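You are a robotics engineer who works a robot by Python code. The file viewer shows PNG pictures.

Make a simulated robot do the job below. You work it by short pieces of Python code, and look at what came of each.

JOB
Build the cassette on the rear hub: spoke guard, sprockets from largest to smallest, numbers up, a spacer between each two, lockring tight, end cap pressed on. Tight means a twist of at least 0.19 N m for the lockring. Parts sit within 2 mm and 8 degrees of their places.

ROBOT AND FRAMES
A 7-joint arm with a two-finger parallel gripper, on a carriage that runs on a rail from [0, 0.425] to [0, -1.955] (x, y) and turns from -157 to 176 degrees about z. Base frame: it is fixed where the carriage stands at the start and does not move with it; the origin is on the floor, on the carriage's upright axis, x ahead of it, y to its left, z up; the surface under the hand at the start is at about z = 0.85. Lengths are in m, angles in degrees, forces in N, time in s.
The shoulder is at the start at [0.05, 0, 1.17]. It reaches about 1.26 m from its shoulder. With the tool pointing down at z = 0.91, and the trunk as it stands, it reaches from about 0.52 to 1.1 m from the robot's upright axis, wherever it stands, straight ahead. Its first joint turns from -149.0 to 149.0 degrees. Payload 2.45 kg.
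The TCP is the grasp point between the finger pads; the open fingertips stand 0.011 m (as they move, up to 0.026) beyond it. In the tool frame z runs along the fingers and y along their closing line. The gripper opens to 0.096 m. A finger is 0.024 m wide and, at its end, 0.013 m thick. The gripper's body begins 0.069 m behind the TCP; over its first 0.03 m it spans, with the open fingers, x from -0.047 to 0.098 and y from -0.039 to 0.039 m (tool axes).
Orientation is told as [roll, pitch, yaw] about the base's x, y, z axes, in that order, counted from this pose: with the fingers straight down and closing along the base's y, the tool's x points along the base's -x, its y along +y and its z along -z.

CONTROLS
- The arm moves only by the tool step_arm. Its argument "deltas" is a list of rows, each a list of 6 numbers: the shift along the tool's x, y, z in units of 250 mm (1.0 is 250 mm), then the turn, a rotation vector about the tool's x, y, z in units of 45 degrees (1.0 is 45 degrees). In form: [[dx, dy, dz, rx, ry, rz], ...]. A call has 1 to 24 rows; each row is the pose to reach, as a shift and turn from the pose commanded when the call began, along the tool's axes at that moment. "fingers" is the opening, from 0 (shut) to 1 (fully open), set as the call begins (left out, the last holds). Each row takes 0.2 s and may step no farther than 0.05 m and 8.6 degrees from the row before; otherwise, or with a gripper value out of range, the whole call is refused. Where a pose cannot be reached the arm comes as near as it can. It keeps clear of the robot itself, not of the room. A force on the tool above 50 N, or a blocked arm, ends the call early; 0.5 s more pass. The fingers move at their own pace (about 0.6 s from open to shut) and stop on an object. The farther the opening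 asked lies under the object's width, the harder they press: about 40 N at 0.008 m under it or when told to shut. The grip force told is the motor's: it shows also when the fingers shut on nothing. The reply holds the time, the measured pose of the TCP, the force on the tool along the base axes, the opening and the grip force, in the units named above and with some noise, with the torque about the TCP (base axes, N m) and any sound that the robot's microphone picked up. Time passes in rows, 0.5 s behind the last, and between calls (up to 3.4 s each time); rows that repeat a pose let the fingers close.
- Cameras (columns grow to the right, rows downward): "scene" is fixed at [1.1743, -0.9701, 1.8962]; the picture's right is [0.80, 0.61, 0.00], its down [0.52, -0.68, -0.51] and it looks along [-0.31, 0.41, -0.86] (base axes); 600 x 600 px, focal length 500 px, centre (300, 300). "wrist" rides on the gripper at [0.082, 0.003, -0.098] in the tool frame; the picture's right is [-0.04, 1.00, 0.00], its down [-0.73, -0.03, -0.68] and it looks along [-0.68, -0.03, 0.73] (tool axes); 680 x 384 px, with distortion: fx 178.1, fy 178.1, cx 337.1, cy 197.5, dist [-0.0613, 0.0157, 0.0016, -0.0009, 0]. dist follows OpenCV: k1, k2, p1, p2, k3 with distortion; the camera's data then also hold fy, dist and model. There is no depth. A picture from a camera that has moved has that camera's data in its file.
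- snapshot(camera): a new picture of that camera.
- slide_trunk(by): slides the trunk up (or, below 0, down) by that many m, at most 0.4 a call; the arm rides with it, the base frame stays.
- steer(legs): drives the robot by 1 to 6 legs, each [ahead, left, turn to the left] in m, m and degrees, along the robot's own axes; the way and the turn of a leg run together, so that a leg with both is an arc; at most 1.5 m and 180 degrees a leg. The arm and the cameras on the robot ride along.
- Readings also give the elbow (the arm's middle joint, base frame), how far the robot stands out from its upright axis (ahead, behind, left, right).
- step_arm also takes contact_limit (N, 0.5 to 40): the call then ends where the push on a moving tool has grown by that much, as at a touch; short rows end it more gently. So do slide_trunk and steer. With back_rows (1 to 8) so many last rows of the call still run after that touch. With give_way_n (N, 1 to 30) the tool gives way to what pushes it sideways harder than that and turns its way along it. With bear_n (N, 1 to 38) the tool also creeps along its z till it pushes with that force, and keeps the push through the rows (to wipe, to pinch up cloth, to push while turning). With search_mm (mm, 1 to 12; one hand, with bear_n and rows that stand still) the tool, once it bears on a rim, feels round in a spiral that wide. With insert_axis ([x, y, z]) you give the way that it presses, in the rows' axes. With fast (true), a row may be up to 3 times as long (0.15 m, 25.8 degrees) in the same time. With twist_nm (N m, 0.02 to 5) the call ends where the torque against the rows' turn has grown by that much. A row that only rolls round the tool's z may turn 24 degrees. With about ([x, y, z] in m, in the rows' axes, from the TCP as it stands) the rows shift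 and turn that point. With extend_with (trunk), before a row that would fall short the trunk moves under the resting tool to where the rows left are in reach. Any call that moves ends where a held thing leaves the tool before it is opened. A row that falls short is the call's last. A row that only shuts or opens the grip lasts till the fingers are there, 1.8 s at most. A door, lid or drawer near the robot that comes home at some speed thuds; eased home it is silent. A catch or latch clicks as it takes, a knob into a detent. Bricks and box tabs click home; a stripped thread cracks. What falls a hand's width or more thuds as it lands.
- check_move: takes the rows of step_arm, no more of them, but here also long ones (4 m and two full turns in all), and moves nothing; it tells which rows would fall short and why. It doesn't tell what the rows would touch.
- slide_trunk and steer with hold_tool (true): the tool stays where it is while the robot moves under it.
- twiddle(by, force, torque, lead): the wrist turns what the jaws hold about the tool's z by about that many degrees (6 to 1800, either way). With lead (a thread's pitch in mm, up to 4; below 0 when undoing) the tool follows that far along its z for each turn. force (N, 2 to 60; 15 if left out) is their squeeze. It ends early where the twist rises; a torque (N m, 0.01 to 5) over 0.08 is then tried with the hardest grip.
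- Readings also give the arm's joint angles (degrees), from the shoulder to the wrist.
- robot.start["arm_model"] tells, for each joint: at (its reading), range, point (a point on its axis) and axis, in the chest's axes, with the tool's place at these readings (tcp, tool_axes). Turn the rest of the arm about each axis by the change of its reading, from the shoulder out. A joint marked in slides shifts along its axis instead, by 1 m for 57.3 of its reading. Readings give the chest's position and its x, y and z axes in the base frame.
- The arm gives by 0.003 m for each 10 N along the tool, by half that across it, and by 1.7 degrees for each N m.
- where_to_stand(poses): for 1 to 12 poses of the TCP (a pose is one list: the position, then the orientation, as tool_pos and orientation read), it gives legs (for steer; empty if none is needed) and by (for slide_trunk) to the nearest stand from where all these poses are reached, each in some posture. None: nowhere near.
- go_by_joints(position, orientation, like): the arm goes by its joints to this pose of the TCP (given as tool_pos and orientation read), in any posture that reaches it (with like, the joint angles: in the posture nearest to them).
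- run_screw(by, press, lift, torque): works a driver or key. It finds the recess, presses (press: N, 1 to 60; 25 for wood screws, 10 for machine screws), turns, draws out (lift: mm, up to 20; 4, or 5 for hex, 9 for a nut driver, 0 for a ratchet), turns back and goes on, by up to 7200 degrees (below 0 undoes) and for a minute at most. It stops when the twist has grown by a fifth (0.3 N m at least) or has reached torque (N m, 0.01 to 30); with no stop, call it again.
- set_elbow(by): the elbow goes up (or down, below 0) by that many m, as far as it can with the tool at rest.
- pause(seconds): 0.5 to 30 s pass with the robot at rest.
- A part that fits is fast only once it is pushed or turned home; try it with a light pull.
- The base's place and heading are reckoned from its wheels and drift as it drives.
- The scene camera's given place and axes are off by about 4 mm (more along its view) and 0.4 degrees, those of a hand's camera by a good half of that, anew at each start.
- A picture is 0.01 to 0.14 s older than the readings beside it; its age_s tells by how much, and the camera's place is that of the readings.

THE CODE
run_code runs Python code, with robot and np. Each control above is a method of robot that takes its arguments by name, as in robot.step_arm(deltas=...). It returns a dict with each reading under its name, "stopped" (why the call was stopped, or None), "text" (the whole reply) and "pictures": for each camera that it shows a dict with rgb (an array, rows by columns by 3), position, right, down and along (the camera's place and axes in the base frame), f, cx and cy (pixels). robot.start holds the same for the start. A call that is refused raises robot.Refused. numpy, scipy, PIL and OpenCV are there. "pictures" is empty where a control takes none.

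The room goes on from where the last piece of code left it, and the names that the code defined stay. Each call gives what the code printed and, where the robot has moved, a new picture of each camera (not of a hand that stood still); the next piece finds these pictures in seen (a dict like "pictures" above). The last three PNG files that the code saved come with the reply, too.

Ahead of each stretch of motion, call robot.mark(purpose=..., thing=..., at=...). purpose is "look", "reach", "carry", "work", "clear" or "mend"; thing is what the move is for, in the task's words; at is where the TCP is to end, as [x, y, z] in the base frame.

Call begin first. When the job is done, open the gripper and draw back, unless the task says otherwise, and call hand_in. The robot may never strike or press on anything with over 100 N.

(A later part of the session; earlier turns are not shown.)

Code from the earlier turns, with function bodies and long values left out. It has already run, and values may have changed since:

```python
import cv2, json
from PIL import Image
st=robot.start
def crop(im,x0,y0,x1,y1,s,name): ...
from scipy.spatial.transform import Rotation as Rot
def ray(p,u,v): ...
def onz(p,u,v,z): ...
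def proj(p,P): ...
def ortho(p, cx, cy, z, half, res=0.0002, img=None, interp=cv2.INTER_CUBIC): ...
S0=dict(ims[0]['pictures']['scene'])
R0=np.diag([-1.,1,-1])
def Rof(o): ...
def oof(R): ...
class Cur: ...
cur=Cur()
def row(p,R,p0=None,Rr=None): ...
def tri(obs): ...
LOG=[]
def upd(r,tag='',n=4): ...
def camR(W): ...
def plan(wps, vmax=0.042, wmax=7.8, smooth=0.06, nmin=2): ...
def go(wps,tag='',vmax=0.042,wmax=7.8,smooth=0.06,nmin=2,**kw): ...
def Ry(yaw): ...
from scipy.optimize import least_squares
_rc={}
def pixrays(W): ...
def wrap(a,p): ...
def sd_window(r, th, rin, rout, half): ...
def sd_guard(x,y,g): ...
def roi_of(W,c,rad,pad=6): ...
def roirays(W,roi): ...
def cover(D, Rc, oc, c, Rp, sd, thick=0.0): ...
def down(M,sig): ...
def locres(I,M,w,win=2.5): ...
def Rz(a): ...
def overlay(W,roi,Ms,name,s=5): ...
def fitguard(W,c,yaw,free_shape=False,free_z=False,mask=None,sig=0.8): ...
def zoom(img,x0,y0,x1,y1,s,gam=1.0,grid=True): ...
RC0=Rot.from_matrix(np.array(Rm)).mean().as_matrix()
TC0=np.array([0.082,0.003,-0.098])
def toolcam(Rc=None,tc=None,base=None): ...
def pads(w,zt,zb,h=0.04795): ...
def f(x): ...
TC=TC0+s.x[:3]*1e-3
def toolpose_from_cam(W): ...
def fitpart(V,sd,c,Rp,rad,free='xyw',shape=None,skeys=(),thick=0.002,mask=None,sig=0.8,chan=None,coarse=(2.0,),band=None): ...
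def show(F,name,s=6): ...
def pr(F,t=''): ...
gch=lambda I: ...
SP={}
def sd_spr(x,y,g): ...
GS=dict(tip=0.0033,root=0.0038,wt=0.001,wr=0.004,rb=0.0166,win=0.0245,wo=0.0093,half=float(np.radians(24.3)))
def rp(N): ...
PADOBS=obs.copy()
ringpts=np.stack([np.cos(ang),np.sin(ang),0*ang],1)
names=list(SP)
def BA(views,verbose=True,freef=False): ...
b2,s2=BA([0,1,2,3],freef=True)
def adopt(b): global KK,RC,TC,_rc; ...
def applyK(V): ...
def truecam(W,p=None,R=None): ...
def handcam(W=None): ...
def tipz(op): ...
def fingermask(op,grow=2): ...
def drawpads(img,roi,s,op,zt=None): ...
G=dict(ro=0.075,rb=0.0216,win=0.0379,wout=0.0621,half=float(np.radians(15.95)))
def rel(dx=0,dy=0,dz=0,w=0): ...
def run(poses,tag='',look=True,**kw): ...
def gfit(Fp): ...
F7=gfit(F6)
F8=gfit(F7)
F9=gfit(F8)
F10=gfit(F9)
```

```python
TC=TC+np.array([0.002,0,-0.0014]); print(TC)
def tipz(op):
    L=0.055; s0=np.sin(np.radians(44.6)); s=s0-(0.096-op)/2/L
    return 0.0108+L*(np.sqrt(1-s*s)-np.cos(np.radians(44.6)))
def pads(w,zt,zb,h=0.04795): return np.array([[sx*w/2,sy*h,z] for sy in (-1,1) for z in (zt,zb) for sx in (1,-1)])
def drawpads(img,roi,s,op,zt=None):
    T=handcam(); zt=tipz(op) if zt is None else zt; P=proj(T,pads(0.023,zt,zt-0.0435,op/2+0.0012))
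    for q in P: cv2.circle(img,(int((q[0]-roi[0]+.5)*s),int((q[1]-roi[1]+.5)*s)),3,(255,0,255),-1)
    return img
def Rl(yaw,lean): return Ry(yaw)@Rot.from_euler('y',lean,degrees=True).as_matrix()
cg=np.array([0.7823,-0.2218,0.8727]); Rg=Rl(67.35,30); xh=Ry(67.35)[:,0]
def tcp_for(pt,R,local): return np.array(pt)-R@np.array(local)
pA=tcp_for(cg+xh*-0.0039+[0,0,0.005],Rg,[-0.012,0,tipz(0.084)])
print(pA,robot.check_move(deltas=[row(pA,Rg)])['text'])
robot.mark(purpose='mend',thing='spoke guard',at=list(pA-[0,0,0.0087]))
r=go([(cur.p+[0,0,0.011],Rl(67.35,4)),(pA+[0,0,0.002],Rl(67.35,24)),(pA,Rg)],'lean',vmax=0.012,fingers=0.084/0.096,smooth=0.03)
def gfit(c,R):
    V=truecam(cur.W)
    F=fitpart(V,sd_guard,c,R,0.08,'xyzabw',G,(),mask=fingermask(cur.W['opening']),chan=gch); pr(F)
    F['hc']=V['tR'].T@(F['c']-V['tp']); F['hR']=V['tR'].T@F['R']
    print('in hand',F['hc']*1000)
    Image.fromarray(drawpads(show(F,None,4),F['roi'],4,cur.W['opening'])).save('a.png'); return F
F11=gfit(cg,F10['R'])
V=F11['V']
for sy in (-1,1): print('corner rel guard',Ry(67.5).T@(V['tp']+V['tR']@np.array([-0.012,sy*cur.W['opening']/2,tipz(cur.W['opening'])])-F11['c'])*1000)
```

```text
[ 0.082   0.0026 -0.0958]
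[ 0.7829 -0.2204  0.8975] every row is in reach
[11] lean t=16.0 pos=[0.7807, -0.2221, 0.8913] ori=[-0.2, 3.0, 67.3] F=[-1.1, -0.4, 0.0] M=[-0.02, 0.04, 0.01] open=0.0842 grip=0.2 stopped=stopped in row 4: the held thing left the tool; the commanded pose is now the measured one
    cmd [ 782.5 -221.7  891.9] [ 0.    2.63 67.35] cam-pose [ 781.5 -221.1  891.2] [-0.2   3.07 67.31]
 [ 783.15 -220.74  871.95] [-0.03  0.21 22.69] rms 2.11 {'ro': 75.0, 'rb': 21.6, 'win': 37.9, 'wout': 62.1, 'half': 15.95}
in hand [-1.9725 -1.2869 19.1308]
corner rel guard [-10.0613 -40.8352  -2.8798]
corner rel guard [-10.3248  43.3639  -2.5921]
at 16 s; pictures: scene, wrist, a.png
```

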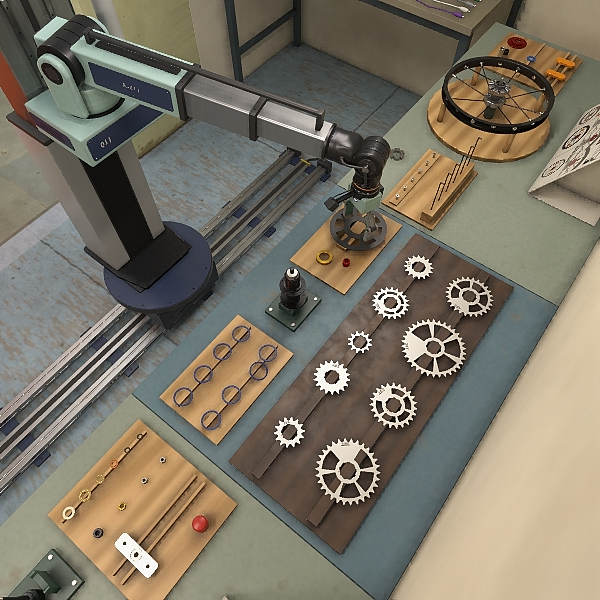

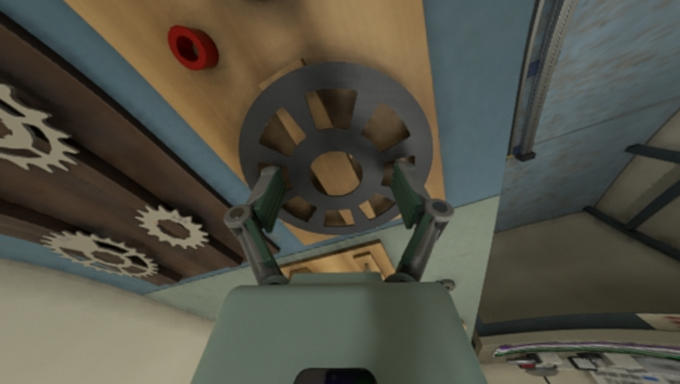

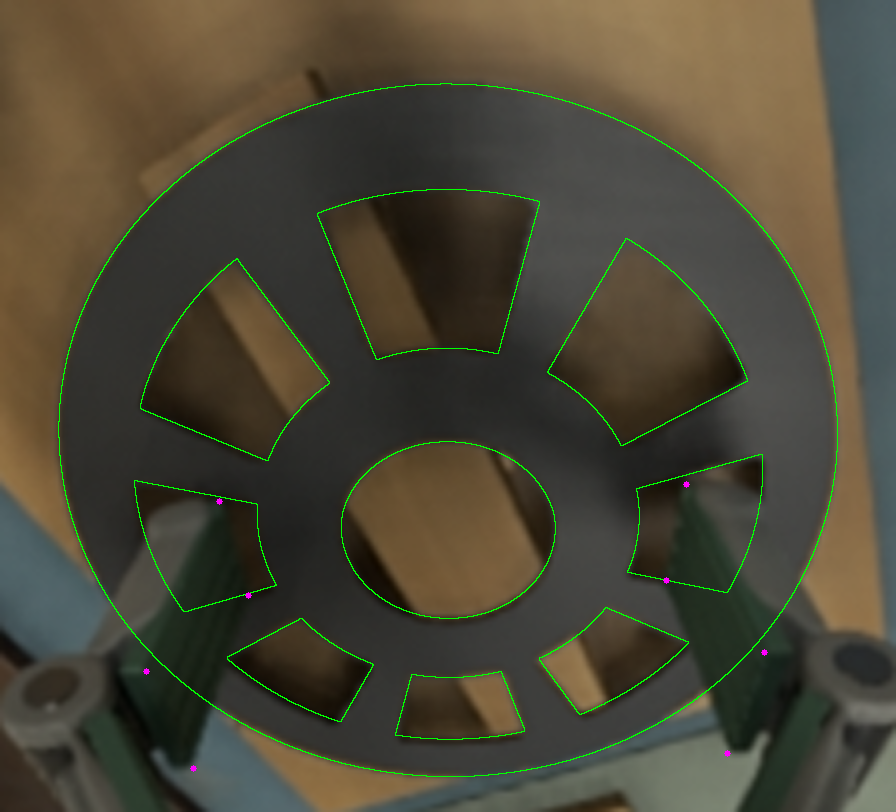

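```python
cur.p=np.array([0.7812,-0.2215,0.8913]); cur.R=Rof([-0.2,3.0,67.3])
cg=np.array([0.7827,-0.2213,0.8723]); Rg=Rl(67.5,30); xh=Ry(67.5)[:,0]
pA=tcp_for(cg+xh*-0.0039+[0,0,0.004],Rg,[-0.012,0,tipz(0.084)])
r=go([(0.5*(cur.p+pA)+[0,0,0.004],Rl(67.5,16)),(pA,Rg)],'lean',vmax=0.012,smooth=0.1)
F12=gfit(cg,F11['R'])
def corners(F,yaw,op=None):
    V=F['V']; op=V['opening'] if op is None else op
    for sy in (-1,1): print('corner rel part',(F['R']@Rz(yaw)@R0).T@(V['tp']+V['tR']@np.array([-0.012,sy*op/2,tipz(op)])-F['c'])*1000)
corners(F12,45)
```

```text
[12] lean t=17.6 pos=[0.7838, -0.2221, 0.8954] ori=[0.4, 30.1, 67.6] F=[-0.4, 0.8, -0.4] M=[0.0, -0.02, 0.01] open=0.0842 grip=0.1 stopped=None
    cmd [ 783.3 -219.9  896.1] [ 0.  30.  67.5] cam-pose [ 783.  -220.2  894.9] [ 0.33 30.06 67.61]
 [ 782.61 -221.37  871.76] [-0.35  0.16 22.63] rms 1.88 {'ro': 75.0, 'rb': 21.6, 'win': 37.9, 'wout': 62.1, 'half': 15.95}
in hand [-10.5312  -0.2218  20.6284]
corner rel part [ -3.5087 -41.9142  -3.1112]
corner rel part [-3.7812 42.283  -3.7405]
at 18 s; pictures: scene, wrist, a.png
```

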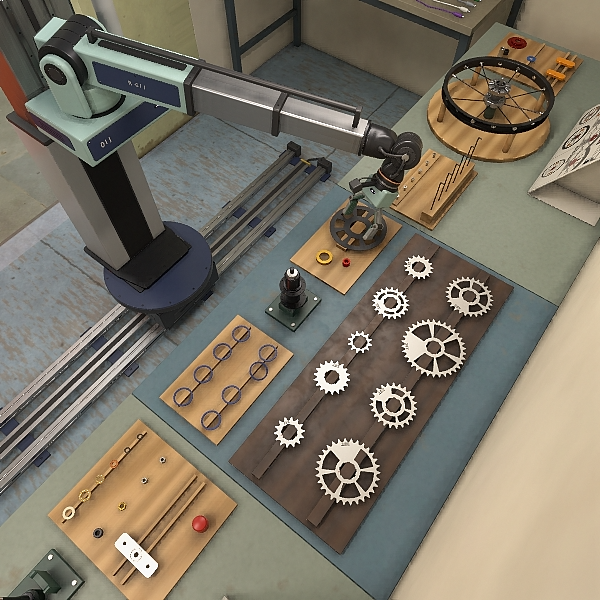

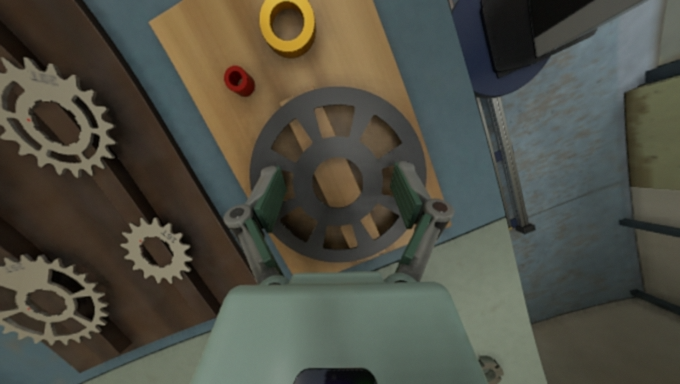

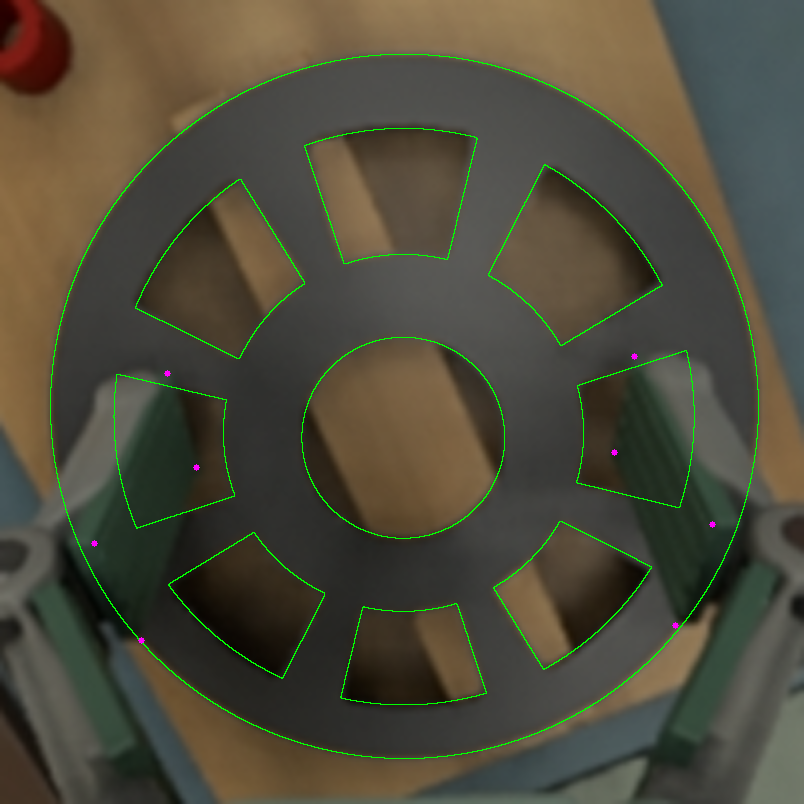

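```python
robot.mark(purpose='reach',thing='spoke guard',at=list(cur.p-[0,0,0.007]))
r=run([(cur.p-[0,0,0.0035],cur.R),(cur.p-[0,0,0.007],cur.R)],'corners in',contact_limit=4)
F13=gfit(F12['c'],F12['R']); corners(F13,45)
Image.fromarray(zoom(cur.W['rgb'],0,0,340,384,3.5,0.8)).save('b.png')
```

```text
[13] corners in t=18.8 pos=[0.7825, -0.2213, 0.8919] ori=[0.4, 30.1, 67.6] F=[0.1, -0.7, 1.6] M=[0.01, -0.01, -0.03] open=0.0842 grip=0.3 stopped=stopped in row 2: the force on the tool changed by as much as was asked; the commanded pose now lies on the row's line, as far along as the tool got
    cmd [ 783.3 -219.9  891.9] [ 0.  30.  67.5] cam-pose [ 782.9 -221.   891.4] [ 0.31 30.22 67.58]
 [ 782.74 -222.13  871.65] [-0.33  0.51 22.62] rms 1.89 {'ro': 75.0, 'rb': 21.6, 'win': 37.9, 'wout': 62.1, 'half': 15.95}
in hand [-8.959  -0.394  17.6699]
corner rel part [ -3.4007 -41.718    0.0228]
corner rel part [-3.6899 42.4812 -0.185 ]
at 19 s; pictures: scene, wrist, a.png, b.png
```

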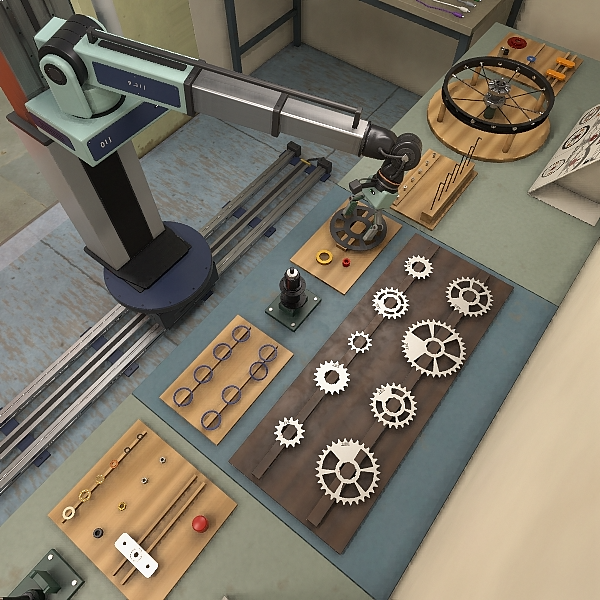

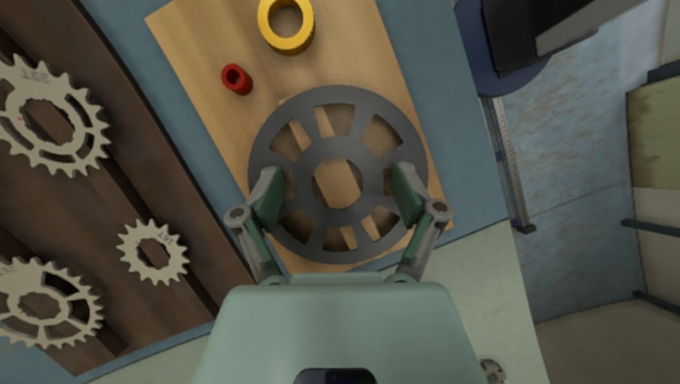

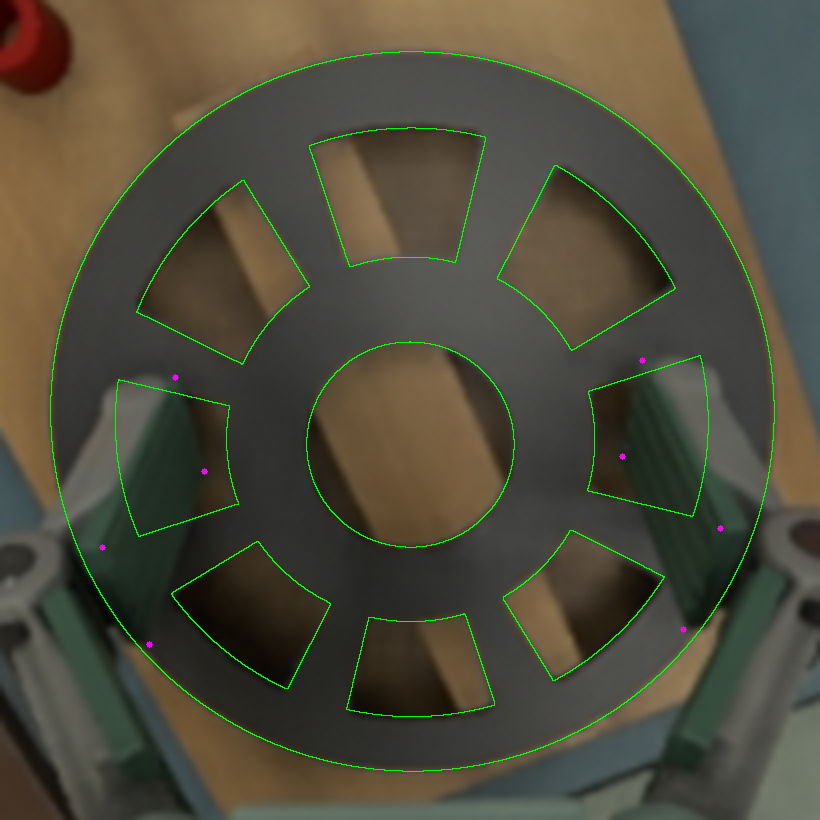

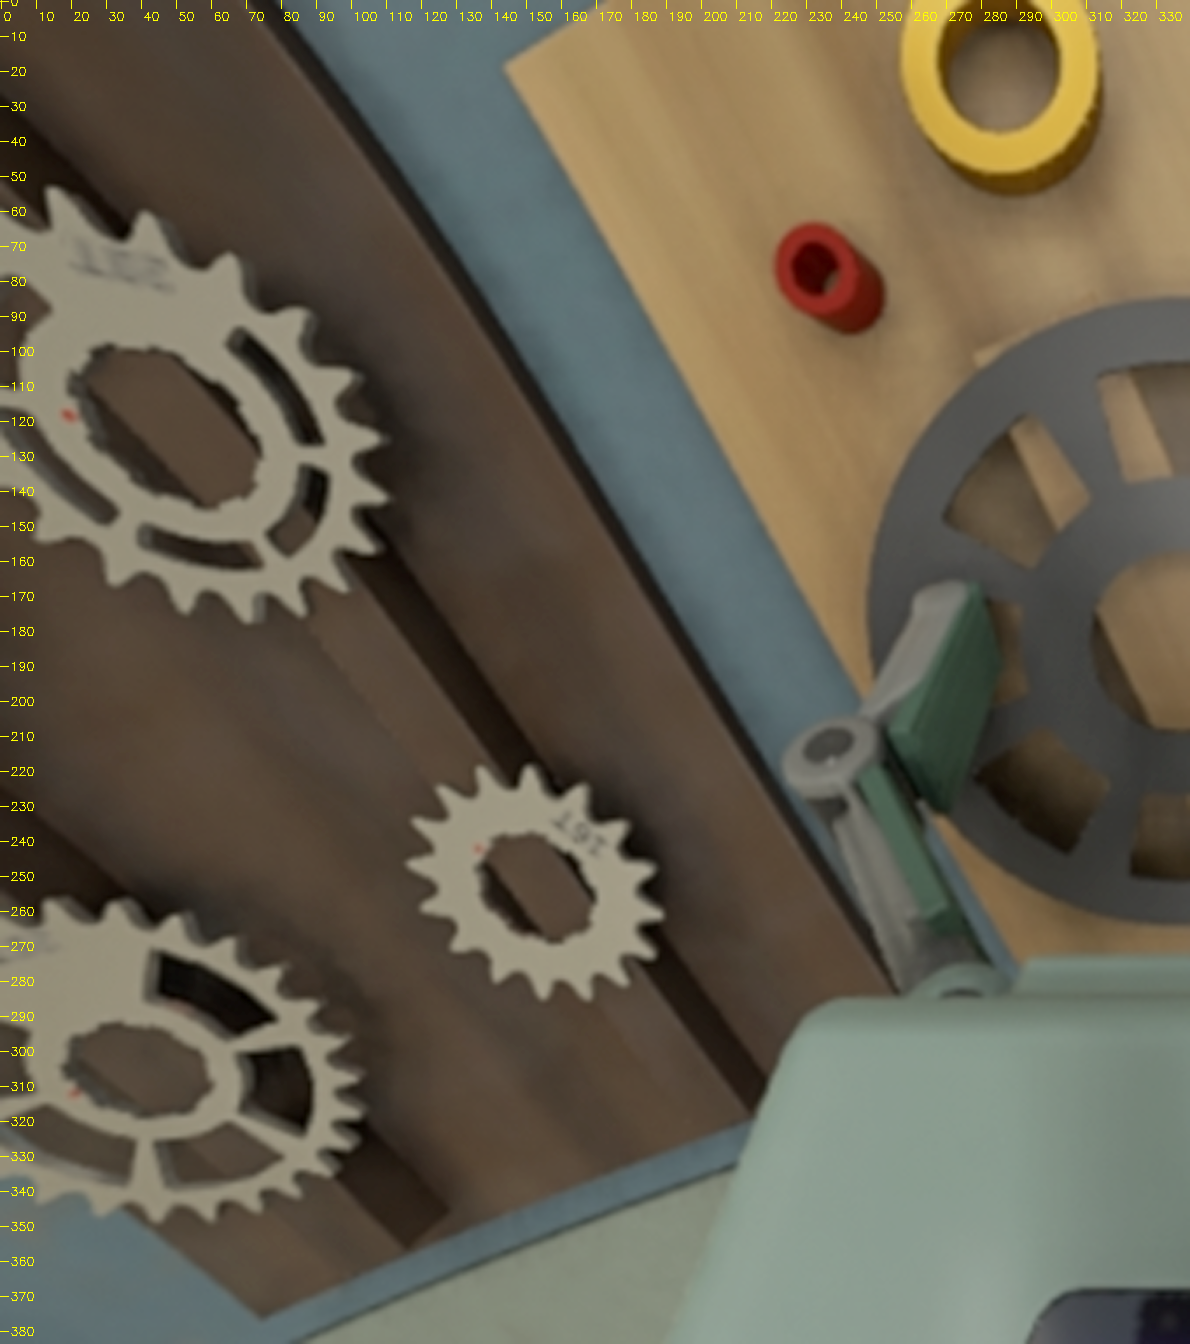

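```python
VS={i:truecam(LOG[i]) for i in range(len(LOG))}
Image.fromarray(zoom(LOG[13]['rgb'],60,320,160,384,12,0.6)).save('a.png')
Image.fromarray(zoom(LOG[2]['rgb'],125,0,300,85,8,0.6)).save('b.png')
a=np.hstack([zoom(LOG[3]['rgb'],150,235,215,280,11,0.6),zoom(LOG[3]['rgb'],260,45,325,90,11,0.7)])
b_=np.hstack([zoom(LOG[1]['rgb'],240,0,305,45,11,0.6),zoom(LOG[1]['rgb'],180,20,245,65,11,0.7)])
Image.fromarray(np.vstack([a,b_])).save('c.png')
```

```text
at 19 s; pictures: a.png, b.png, c.png
```

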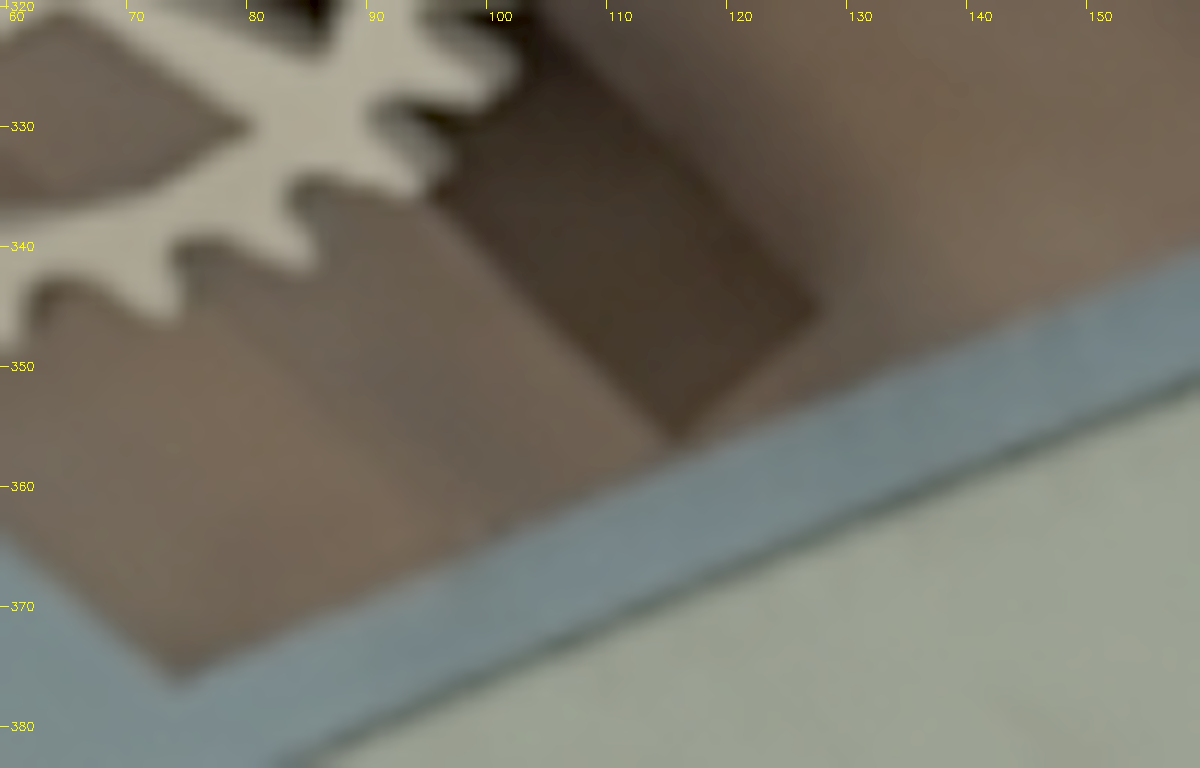

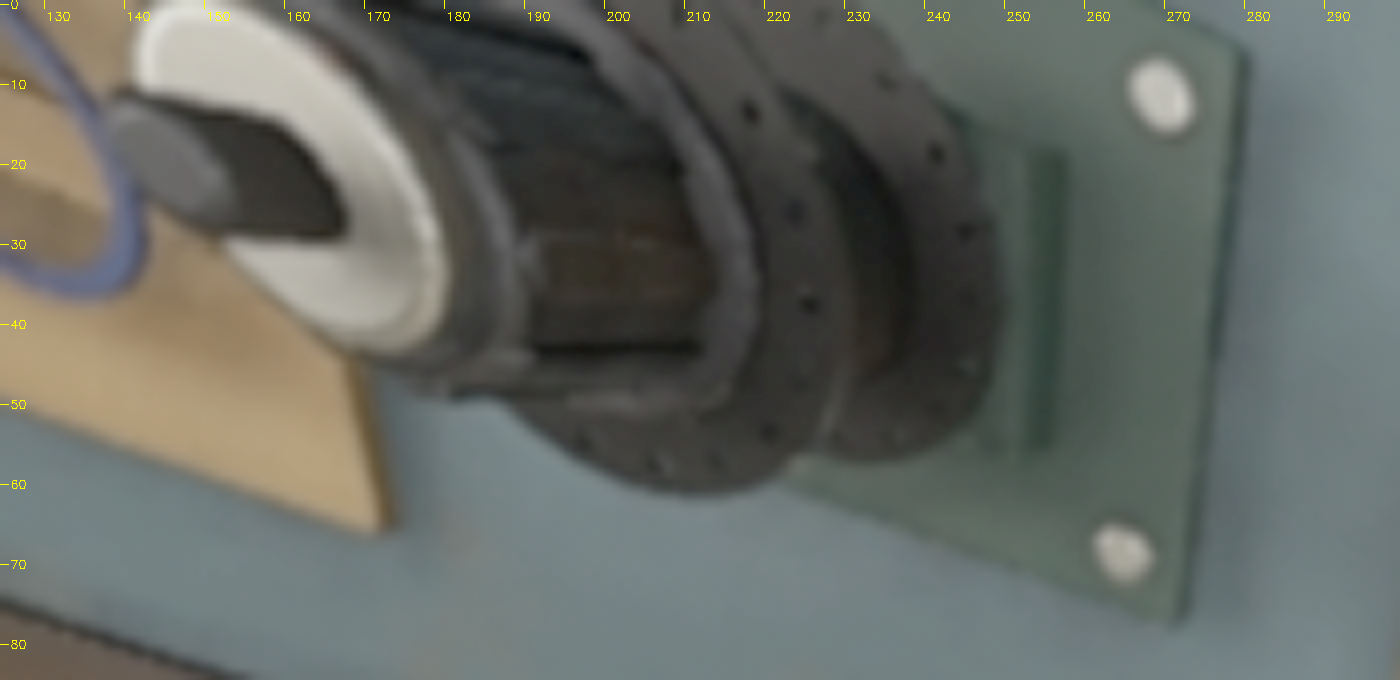

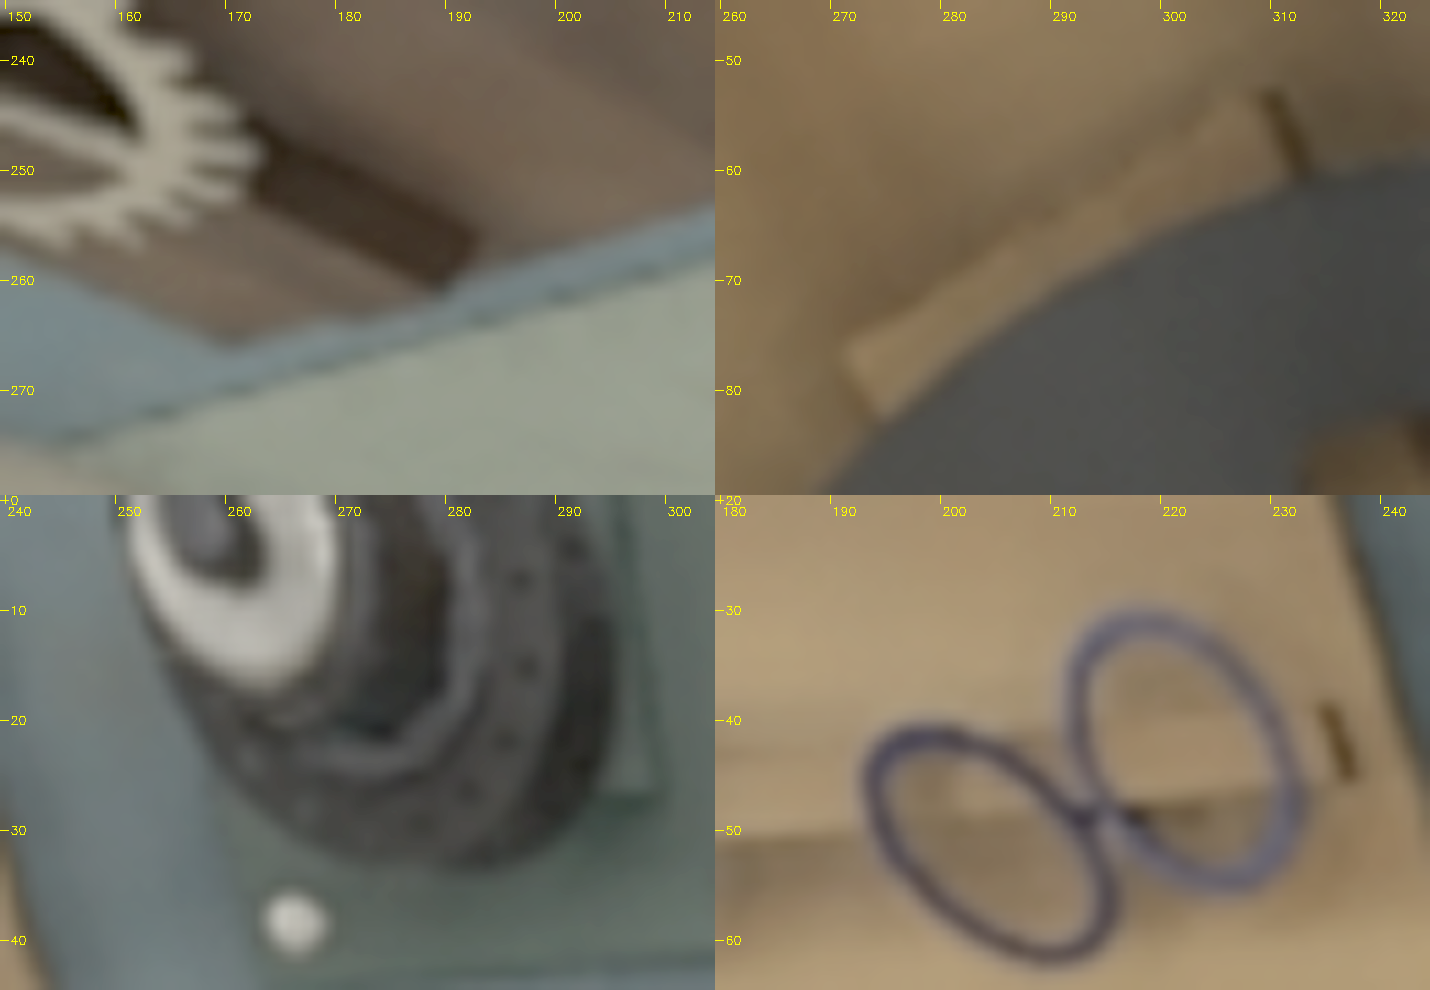

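```python
he,pad,zs,gd,k,L,P,_,_=b2
for n,l in zip(names,L): SP[n]['c']=np.r_[l,zs+1]*1e-3; SP[n]['yaw']=SP[n]['FS']['ori'][2]+0.3
# dense observations: ring of points from a 6-dof fit
OB=[]
def addobs(i,n,F,rad,sig): OB.append((i,n,proj(F['V'],F['c']+rad*ringpts@F['R'].T),rad,sig))
for i in [0,1,2,3,4,8,12,13]:
    V=VS[i]; m=fingermask(V['opening'])
    for n,sp in SP.items():
        c=sp['c']; uv=proj(V,c)[0]
        if not(25<uv[0]<655 and 15<uv[1]<360) or (c-V['position'])@V['along']<0.05 or not m[int(uv[1]),int(uv[0])]: continue
        F=fitpart(V,sd_spr,c,Rz(sp['yaw']),rp(sp['N'])+0.008,'xyzabw' if i>2 else 'xyw',dict(GS,N=sp['N']),(),thick=0,sig=0.9,coarse=(1.8,),mask=m)
        if i>2: pr(dict(F,g={}),f'{i}{n}')
        if abs(wrap(F['ori'][2]-sp['yaw'],360))<3: addobs(i,n,F,rp(sp['N'])*0.8 if i>2 else 0,0.3 if i>2 else 0.45)
    if i>=2:
        F=fitpart(V,sd_guard,[0.7827,-0.2213,0.872],Rz(22.5),0.08,'xyzabw',G,(),mask=m,chan=gch); addobs(i,'guard',F,0.055,0.25)
for n,sp in SP.items(): addobs('S',n,sp['FS'],0,0.3)
F=fitpart(S0,sd_guard,[0.7938,-0.2218,0.875],Rz(22.4),0.08,'xyzw',G,(),chan=gch,sig=0.5); addobs('S','guard',F,0,0.4)
print(len(OB))
```

```text
3C [1109.9  -235.78  873.61] [  0.25  -0.07 -10.12] rms 5.74 {}
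3G [ 968.81 -235.86  874.83] [  0.55  -0.24 -70.29] rms 5.78 {}
4C [1110.94 -233.37  873.05] [ 0.27 -0.15 -9.7 ] rms 6.08 {}
4G [ 969.49 -234.04  874.04] [  0.49  -0.1  -69.84] rms 5.76 {}
8C [1110.71 -235.96  873.32] [ 0.29 -0.15 -9.86] rms 6.34 {}
8G [ 969.48 -236.36  874.28] [  0.48  -0.09 -70.05] rms 5.83 {}
12C [1110.   -234.66  872.36] [ -0.25   0.25 -10.06] rms 5.75 {}
12E [ 970.51 -363.33  873.65] [ -0.31   0.01 -35.15] rms 6.81 {}
12G [ 969.68 -234.45  873.78] [  0.07  -0.22 -70.  ] rms 6.68 {}
13C [1110.27 -235.61  871.73] [ -0.33   0.31 -10.07] rms 6.05 {}
13E [ 970.57 -364.26  873.37] [ -0.37   0.08 -35.13] rms 7.22 {}
13G [ 969.59 -235.37  873.49] [ -0.07  -0.27 -70.03] rms 6.91 {}
54
at 19 s; pictures: none, as the robot has not moved
```

```python
allnames=names+['guard']
PTS={ # hand-read points
 'axle':[(1,257.3,2.5),(2,145.7,19.3),('S',292.4,268.3)],
 'stub':[(1,260.6,4.0),(2,160.8,21.0),('S',291.9,272.2)],
 'screw++':[(2,264.8,68.5),(1,308.5,35.2),('S',315.1,298.2)],
 'screw+-':[(1,266.3,38.3),('S',292.6,324.0)],
 'screw-+':[(2,269.6,11.3)],
 'railtop':[(13,115.8,356.8),(3,189.6,261.4)],
 'railbot':[(13,128.2,345.3),(3,193.2,256.0)],
 'boardfar':[(13,74.0,377.3),(3,170.2,266.5)],
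}
def BA2(OB,views):
    nv=len(views)
    def un(x): return x[:6],x[6:9],x[9:11],x[11:17],x[17:47].reshape(10,3),x[47:].reshape(nv,6)
    def cams(x):
        he,k,zz,sc,L,P=un(x); Rc=Rot.from_rotvec(he[3:],degrees=True).as_matrix()@RC0; tc=TC0+he[:3]*1e-3; C={}
        for j,i in enumerate(views):
            p,R=toolpose_from_cam(LOG[i]); R=Rot.from_rotvec(P[j,3:],degrees=True).as_matrix()@R; p=p+P[j,:3]*1e-3
            V=dict(LOG[i]); M=R@Rc; V.update(position=p+R@tc,right=M[:,0],down=M[:,1],along=M[:,2],f=178.1*(1+k[0]/100),fy=178.1*(1+k[0]/100),cx=337.1+k[1],cy=197.5+k[2]); C[i]=V
        V=dict(S0); M=Rot.from_rotvec(sc[3:],degrees=True).as_matrix()@camR(S0); V.update(position=S0['position']+sc[:3]*1e-3,right=M[:,0],down=M[:,1],along=M[:,2],cx=299.5,cy=299.5); C['S']=V
        return C,Rc,tc
    def f(x):
        he,k,zz,sc,L,P=un(x); C,Rc,tc=cams(x); out=[(he[:3]-[0,-0.4,2.2])/[0.7,0.7,1.0],he[3:]/0.3,k/[1,2,2],sc/[6,6,6,0.5,0.5,0.7]]
        for i,n,uv,rad,sg in OB:
            l=L[allnames.index(n)]; out.append((proj(C[i],np.r_[l[:2],zz[int(n=='guard')]]*1e-3+rad*ringpts@Rz(l[2]).T)-uv).ravel()/sg)
        out.append((L[:,2]-L0[:,2])/2)
        for j,i in enumerate(views): out.append(P[j]/([5,5,0.5,0.1,0.1,0.5] if i==0 else [0.5,0.5,0.5,0.07,0.07,0.07]))
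        return np.concatenate(out)
    L0=np.array([[*(SP[n]['c'][:2]*1000),SP[n]['yaw']] for n in names]+[[782.7,-221.3,22.5]])
    s=least_squares(f,np.concatenate([np.zeros(9),[872,872],np.zeros(6),L0.ravel(),np.zeros(6*nv)]),loss='soft_l1',f_scale=1.5)
    sd=np.sqrt(np.diag(np.linalg.inv(s.jac.T@s.jac))); he,k,zz,sc,L,P=un(s.x)
    print(s.cost,len(s.fun),'\nhe',he,sd[:6],'\nk',k,sd[6:9],'z',zz,sd[9:11],'\nscene',sc,'\n',L.T,'\n',P)
    return s,un(s.x),cams(s.x)
s3,u3,(C3,Rc3,tc3)=BA2(OB,[0,1,2,3,4,8,12,13])
for n,o in PTS.items():
    if len(o)>1:
        X,e=tri([(C3[i],u,v) for i,u,v in o]); print(n,(X*1000).round(1),e)
```

```text
46.1322982237789 937 
he [ 2.0419 -0.4375  1.513  -0.1593 -0.3701 -0.1258] [0.7515 0.5362 0.7954 0.0435 0.0642 0.1209] 
k [ 0.1761 -0.4585 -0.0205] [0.1644 0.2289 0.2605] z [872.6862 872.2577] [0.8453 0.8079] 
scene [-2.4656  3.1409 -1.7478 -0.0797  0.2681  0.4632] 
 [[1110.2693 1111.1328 1109.7536 1110.6904  971.0475  970.7566  970.7614  972.2015  971.4884  782.058 ]
 [-404.0103 -741.8356 -235.1261 -572.9494 -364.4215 -601.1944 -235.3597 -752.2473 -493.7994 -222.4621]
 [ -54.9892 -140.       -9.8955 -104.9772  -34.9093 -163.3776  -69.9247 -125.0162  -85.3034   22.6888]] 
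 [[-0.8349 -3.5533  0.0149 -0.0437 -0.0419  0.0786]
 [ 0.0412  0.2501 -0.1703  0.044   0.003  -0.0298]
 [-0.0233 -0.292  -0.2881  0.0201  0.0105  0.0072]
 [ 0.0933 -0.351  -0.0594 -0.0084 -0.0316  0.1184]
 [-0.1627 -1.2451  0.1051  0.0085 -0.0202 -0.076 ]
 [ 0.153   0.5621 -0.3721  0.0065 -0.0441  0.0682]
 [ 0.0136  0.0141  0.374  -0.0375  0.0535 -0.0497]
 [-0.0909  0.7867  0.4499  0.0163 -0.0204 -0.0198]]
axle [ 788.1 -504.3 1014.8] [array([0.2, 0.3]), array([1.5, 2. ]), array([-0.6, -0.2])]
stub [ 787.7 -504.9 1000. ] [array([-0. ,  0.1]), array([0.8, 1.1]), array([-0.3, -0.1])]
screw++ [ 821.4 -460.2  865.7] [array([0.2, 0.2]), array([-0.2, -0.3]), array([ 0.1, -0. ])]
screw+- [ 821.4 -548.   865.4] [array([0., 0.]), array([-0., -0.])]
railtop [1105.9 -143.6  866.8] [array([-0.1,  0.1]), array([ 0.1, -0. ])]
railbot [1097.7 -146.7  859.5] [array([-0.3,  0.2]), array([ 0.1, -0.1])]
boardfar [1189.3 -134.5  856.8] [array([-0.,  0.]), array([ 0., -0.])]
at 19 s; pictures: none, as the robot has not moved
```

```python
he,KK,zz,sc,L,P=u3; RC=Rc3; TC=tc3.copy(); _rc.clear()
SC=C3['S']
def scenecam(n=4):
    V=dict(SC); V['rgb']=np.mean([robot.snapshot(camera='scene')['pictures']['scene']['rgb'] for i in range(n)],0).round().astype(np.uint8); return V
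for n,l in zip(names,L): SP[n]['c']=np.r_[l[:2],zz[0]]*1e-3; SP[n]['yaw']=l[2]
CG=np.r_[L[-1,:2],zz[1]]*1e-3
for i in (8,13):
    V=truecam(LOG[i]); F=fitpart(V,sd_guard,CG,Rz(22.6),0.08,'xyzabw',G,('rb','win','wout','half'),mask=fingermask(V['opening']),chan=gch); pr(F)
    print(V['tR'].T@(F['c']-V['tp'])*1000); corners(F,45)
T=handcam()
for i,(u,v) in enumerate(PADOBS):
    d=ray(T,u,v); y=(-1 if i<4 else 1)*0.0491; print((TC+d*(y-TC[1])/d[1])*1000)
def zat(V,u,v,xy):
    d=ray(V,u,v); o=V['position']; t=(np.array(xy)-o[:2])@d[:2]/(d[:2]@d[:2]); return o+t*d
for i,top,bot,far in [(13,(115.8,356.8),(128.2,345.3),(74,377.3)),(3,(189.6,261.4),(193.2,256.0),(170.2,266.5))]:
    t=onz(C3[i],*top,0.8707); b_=zat(C3[i],*bot,t[:2]); print('rail top',t,'bottom',b_,'board far corner',onz(C3[i],*far,b_[2]))
print('guard rail end',onz(C3[3],271,76.5,0.8703),onz(C3[3],308.5,53,0.8703))
print('guard board corner',tri([(C3[13],143.5,18.5),(C3[2],296,109),(C3[1],337,60),(C3['S'],344.3,294.2)]))
o=ortho(dict(SC),1.04,-0.62,0.8707,(0.17,0.27),0.0004); Image.fromarray(o).save('a.png')
```

```text
[ 781.86 -223.04  872.71] [ 0.01  0.29 22.6 ] rms 2.05 {'ro': 75.0, 'rb': 21.57, 'win': 37.9, 'wout': 62.05, 'half': 15.85}
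[ 0.3379  0.1335 13.6513]
corner rel part [-12.3297 -45.5831  -0.6962]
corner rel part [-12.343   45.3163  -0.3611]
 [ 782.22 -223.18  871.62] [-0.14  0.47 22.81] rms 1.86 {'ro': 75.0, 'rb': 21.5, 'win': 38.06, 'wout': 62.45, 'half': 15.77}
[-7.9693 -0.3171 18.2912]
corner rel part [ -4.4269 -41.8141  -0.0936]
corner rel part [-5.0006 42.3839 -0.1417]
[ 12.1588 -49.1     11.698 ]
[-11.5261 -49.1     11.0695]
[ 13.2878 -49.1    -33.2704]
[ -9.4137 -49.1    -33.1248]
[12.3168 49.1    11.4924]
[-10.5129  49.1     11.0908]
[ 13.5969  49.1    -33.2567]
[ -8.2877  49.1    -33.6996]
rail top [ 1.0971 -0.1461  0.8707] bottom [ 1.0973 -0.1467  0.8595] board far corner [ 1.1824 -0.1363  0.8595]
rail top [ 1.0966 -0.1477  0.8707] bottom [ 1.0965 -0.1473  0.8603] board far corner [ 1.1794 -0.1383  0.8603]
guard rail end [ 0.7971 -0.3003  0.8703] [ 0.7674 -0.3007  0.8703]
guard board corner (array([ 0.8674, -0.4037,  0.8579]), [array([0.2, 1.8]), array([-0.4, -0.2]), array([-0.1, -0.2]), array([-0. , -0.2])])
at 19 s; pictures: a.png
```

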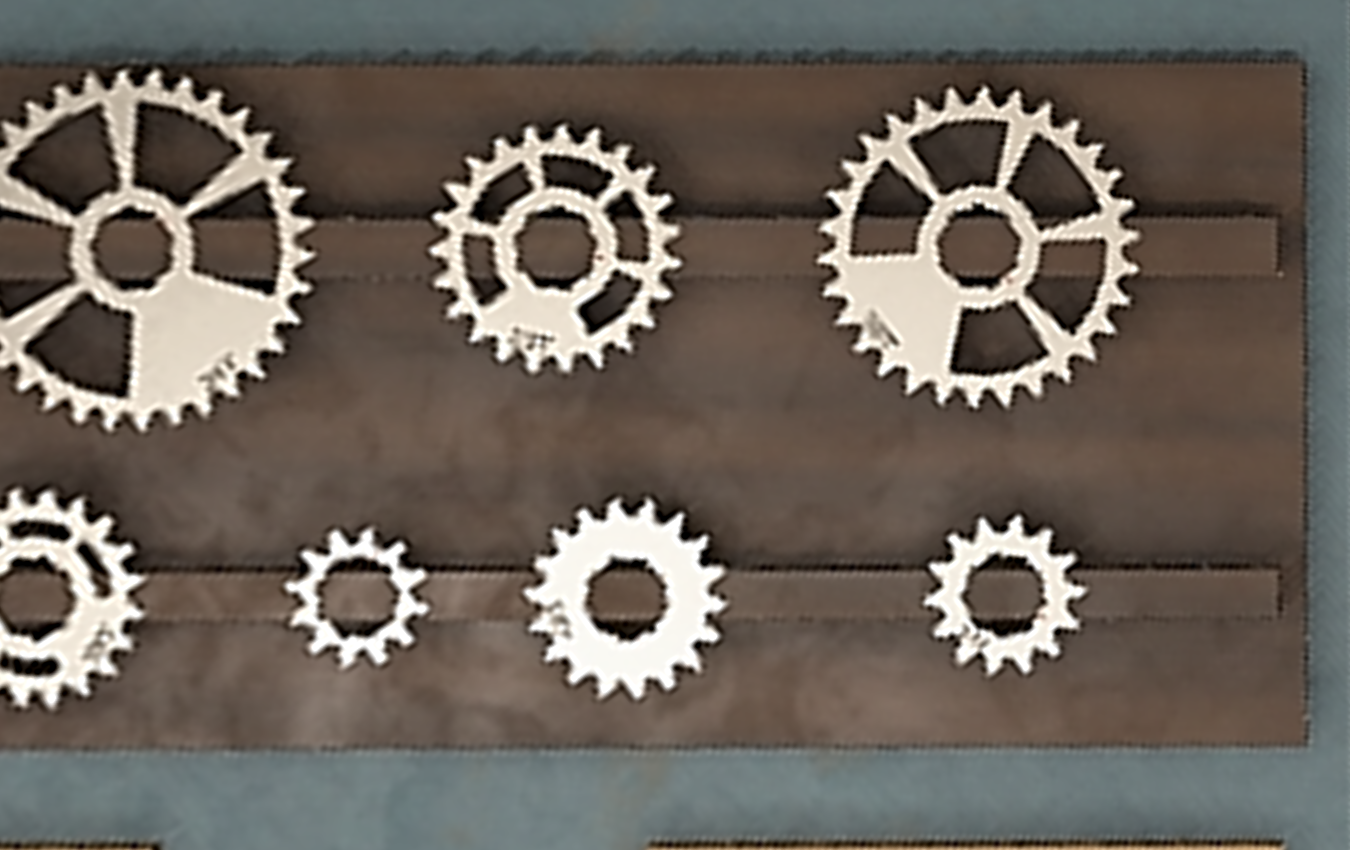

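```python
TC=TC+[-0.0006,0,0]
def tipz(op):
    L=0.055; s0=np.sin(np.radians(44.6)); s=s0-(0.096-op)/2/L
    return 0.0113+L*(np.sqrt(1-s*s)-np.cos(np.radians(44.6)))
AM=st['arm_model']
def fk(q,chest_p,chest_R):
    p=np.array(AM['tcp']); R=np.array(AM['tool_axes']).T; w=np.array(AM['point'][5])
    for j in range(6,-1,-1):
        d=q[j]-AM['at'][j]; ax=np.array(AM['axis'][j]); o=np.array(AM['point'][j])
        if AM['slides'][j]: p=p+ax*d/57.3; w=w+ax*d/57.3 if j<5 else w
        else:
            Q=Rot.from_rotvec(ax/np.linalg.norm(ax)*d,degrees=True).as_matrix(); p=o+Q@(p-o); R=Q@R
            if j<5: w=o+Q@(w-o)
    return chest_p+chest_R@p,chest_R@R,chest_p+chest_R@w
def chest(r=None):
    r=cur.r if r is None else r; return np.array(r['chest position']),np.array(r['chest axes']).T
def ik(p,R,q0,cp,cR):
    def f(x):
        q=np.array([x[0],x[1],x[2]/2,x[2]/2,x[3],x[4],x[5]]); pp,RR,_=fk(q,cp,cR)
        return np.r_[(pp-p)*1000,Rot.from_matrix(RR.T@R).as_rotvec(degrees=True)*4]
    x=least_squares(f,[q0[0],q0[1],q0[2]+q0[3],q0[4],q0[5],q0[6]]).x
    return np.array([x[0],x[1],x[2]/2,x[2]/2,x[3],x[4],x[5]])
def track(poses,q0=None,ch=None,every=1):
    q=np.array(cur.r['joint angles'] if q0 is None else q0); cp,cR=chest() if ch is None else ch
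    for i,(p,R) in enumerate(poses):
        q=ik(p,R,q,cp,cR)
        if i%every==0 or i==len(poses)-1: print(i,p.round(3),q.round(0),'wrist',(p-0.2166*R[:,2]).round(3))
    return q
def Rside(az,phi,side=1,roll=0):
    # fingers point along azimuth az, phi below level; side=1: tool y down (camera on the right)
    z=np.array([np.cos(np.radians(phi))*np.cos(np.radians(az)),np.cos(np.radians(phi))*np.sin(np.radians(az)),-np.sin(np.radians(phi))])
    x=side*np.array([np.sin(np.radians(az)),-np.cos(np.radians(az)),0]); return np.stack([x,np.cross(z,x),z],1)@Rz(roll)
print(cur.r['joint angles'],chest(),fk(cur.r['joint angles'],*chest())[0])
print(Rside(0,12))
T=handcam()
for u,v in [(222.5,219.5),(455,213.5)]:
    d=ray(T,u,v); print('knuckle',(TC+d*(0.013-TC[0])/d[0])*1000)
for u,v in [(208.5,224),(469.5,218),(249.5,176),(232,209),(424,171)]:
    d=ray(T,u,v); print('outer',(TC+d*(0.012-TC[0])/d[0])*1000)
for az in (0,-20,-35):
    Rs=Rside(az,12); pe=CG-0.11*np.array([np.cos(np.radians(az)),np.sin(np.radians(az)),0])+[0,0,0.02]
    ps=plan([(cur.p+[-0.01,0,0.05],cur.R),(pe+[-0.01,0,0.05],Rside(az,30)),(pe,Rs)])
    print('az',az); track(ps,every=2)
```

```text
[-20.8, 83.7, 11.0, 10.3, -22.2, -104.3, -48.9] (array([-0.0001, -0.4047,  1.1696]), array([[ 0.9999,  0.0106, -0.0001],
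       [-0.0106,  0.9999,  0.    ],
       [ 0.0001,  0.    ,  1.    ]])) [ 0.7833 -0.22    0.891 ]
[[ 0.     -0.2079  0.9781]
 [-1.      0.      0.    ]
 [ 0.     -0.9781 -0.2079]]
knuckle [ 13.     -61.4102 -35.7859]
knuckle [ 13.      62.0092 -36.1531]
outer [ 12.     -68.8868 -37.8733]
outer [ 12.      68.9693 -38.6742]
outer [ 12.     -61.3972   4.7988]
outer [ 12.     -60.2512 -27.1475]
outer [12.     60.3544  3.8456]
az 0
0 [ 0.781 -0.22   0.905] [ -21.   85.   11.   11.  -22. -105.  -49.] wrist [ 0.822 -0.12   1.092]
2 [ 0.764 -0.22   0.941] [ -22.   87.    9.    9.  -23. -102.  -50.] wrist [ 0.784 -0.123  1.134]
4 [ 0.743 -0.221  0.942] [-23.  87.   7.   7. -25. -88. -50.] wrist [ 0.711 -0.134  1.138]
6 [ 0.722 -0.221  0.942] [-24.  86.   5.   5. -28. -74. -49.] wrist [ 0.639 -0.151  1.13 ]
8 [ 0.701 -0.222  0.942] [-25.  84.   3.   3. -31. -58. -47.] wrist [ 0.573 -0.174  1.11 ]
10 [ 0.679 -0.222  0.942] [-24.  80.   2.   2. -38. -41. -42.] wrist [ 0.514 -0.2    1.081]
12 [ 0.665 -0.222  0.933] [-24.  73.   1.   1. -59. -24. -22.] wrist [ 0.472 -0.222  1.033]
14 [ 0.671 -0.222  0.899] [ -25.   64.    1.    1. -112.  -25.   30.] wrist [ 0.461 -0.222  0.953]
15 [ 0.672 -0.222  0.892] [ -25.   63.    1.    1. -120.  -27.   38.] wrist [ 0.46  -0.222  0.937]
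az -20
0 [ 0.781 -0.22   0.905] [ -21.   85.   11.   11.  -22. -105.  -49.] wrist [ 0.822 -0.12   1.092]
2 [ 0.764 -0.217  0.941] [ -22.   87.    9.    9.  -24. -102.  -48.] wrist [ 0.784 -0.117  1.133]
4 [ 0.742 -0.209  0.942] [-24.  87.   8.   8. -28. -90. -44.] wrist [ 0.71  -0.113  1.133]
6 [ 0.72  -0.202  0.942] [-27.  86.   6.   6. -34. -77. -37.] wrist [ 0.637 -0.112  1.121]
8 [ 0.698 -0.195  0.942] [-30.  83.   4.   4. -42. -65. -28.] wrist [ 0.569 -0.114  1.097]
10 [ 0.676 -0.187  0.942] [-33.  79.   3.   3. -56. -54. -13.] wrist [ 0.51  -0.119  1.062]
12 [ 0.674 -0.185  0.915] [-34.  71.   3.   3. -79. -50.   8.] wrist [ 0.483 -0.115  0.99 ]
14 [ 0.679 -0.185  0.892] [-35.  66.   3.   3. -93. -53.  21.] wrist [ 0.48  -0.112  0.937]
az -35
0 [ 0.78  -0.22   0.905] [ -21.   85.   11.   11.  -22. -105.  -49.] wrist [ 0.822 -0.12   1.093]
2 [ 0.764 -0.214  0.942] [ -22.   87.    9.    9.  -24. -102.  -47.] wrist [ 0.783 -0.112  1.132]
4 [ 0.743 -0.2    0.942] [-26.  87.   8.   8. -30. -91. -38.] wrist [ 0.71  -0.095  1.129]
6 [ 0.722 -0.186  0.942] [-30.  85.   6.   6. -38. -81. -27.] wrist [ 0.641 -0.079  1.112]
8 [ 0.7   -0.172  0.942] [-34.  82.   5.   5. -50. -73. -13.] wrist [ 0.577 -0.064  1.084]
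10 [ 0.685 -0.16   0.935] [-37.  77.   4.   4. -65. -68.   3.] wrist [ 0.528 -0.05   1.037]
12 [ 0.69  -0.159  0.9  ] [-39.  70.   5.   5. -81. -69.  16.] wrist [ 0.519 -0.039  0.954]
13 [ 0.692 -0.159  0.892] [-39.  69.   5.   5. -84. -70.  19.] wrist [ 0.518 -0.038  0.937]
at 19 s; pictures: none, as the robot has not moved
```

```python
def udir(az): return np.array([np.cos(np.radians(az)),np.sin(np.radians(az)),0])
def lowtip(op,side=1): return np.array([0,side*op/2,tipz(op)])
Rs=Rside(-15,12); tip=CG-udir(-15)*(0.075+0.012); tip[2]=0.8753
pe=tcp_for(tip,Rs,lowtip(0.03)); print(pe)
robot.mark(purpose='mend',thing='spoke guard',at=list(pe))
r=go([(cur.p+[-0.003,0,0.028],cur.R)],'lift off',look=False)
ps=plan([(cur.p+[-0.03,0.003,0.02],Rot.from_matrix(cur.R).as_matrix()),(pe+[-0.008,0,0.035],Rside(-15,25)),(pe,Rs)],wmax=7)
track(ps,every=3)
print(robot.check_move(deltas=[row(p,R) for p,R in ps])['text'])
```

```text
[ 0.6757 -0.194   0.8956]
[14] lift off t=19.6 pos=[0.781, -0.2205, 0.9193] ori=[0.4, 30.0, 67.6] F=[0.8, -0.6, -0.3] M=[0.0, -0.02, -0.03] open=0.0842 grip=0.0 stopped=None
    cmd [ 780.3 -219.9  919.9] [ 0.  30.  67.5] cam-pose [ 781.3 -220.1  920.8] [ 0.27 30.1  67.61]
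0 [ 0.77  -0.219  0.927] [ -21.   86.   10.   10.  -22. -106.  -49.] wrist [ 0.811 -0.119  1.114]
3 [ 0.734 -0.212  0.938] [-24.  87.   8.   8. -26. -95. -46.] wrist [ 0.723 -0.114  1.131]
6 [ 0.712 -0.206  0.936] [-27.  85.   5.   5. -33. -77. -39.] wrist [ 0.631 -0.118  1.116]
9 [ 0.69  -0.2    0.933] [-30.  81.   3.   3. -46. -59. -27.] wrist [ 0.548 -0.128  1.079]
12 [ 0.67  -0.195  0.928] [-32.  74.   2.   2. -70. -44.  -3.] wrist [ 0.482 -0.143  1.022]
15 [ 0.676 -0.194  0.896] [-33.  65.   3.   3. -97. -46.  23.] wrist [ 0.471 -0.139  0.941]
every row is in reach
at 20 s; pictures: scene, wrist
```

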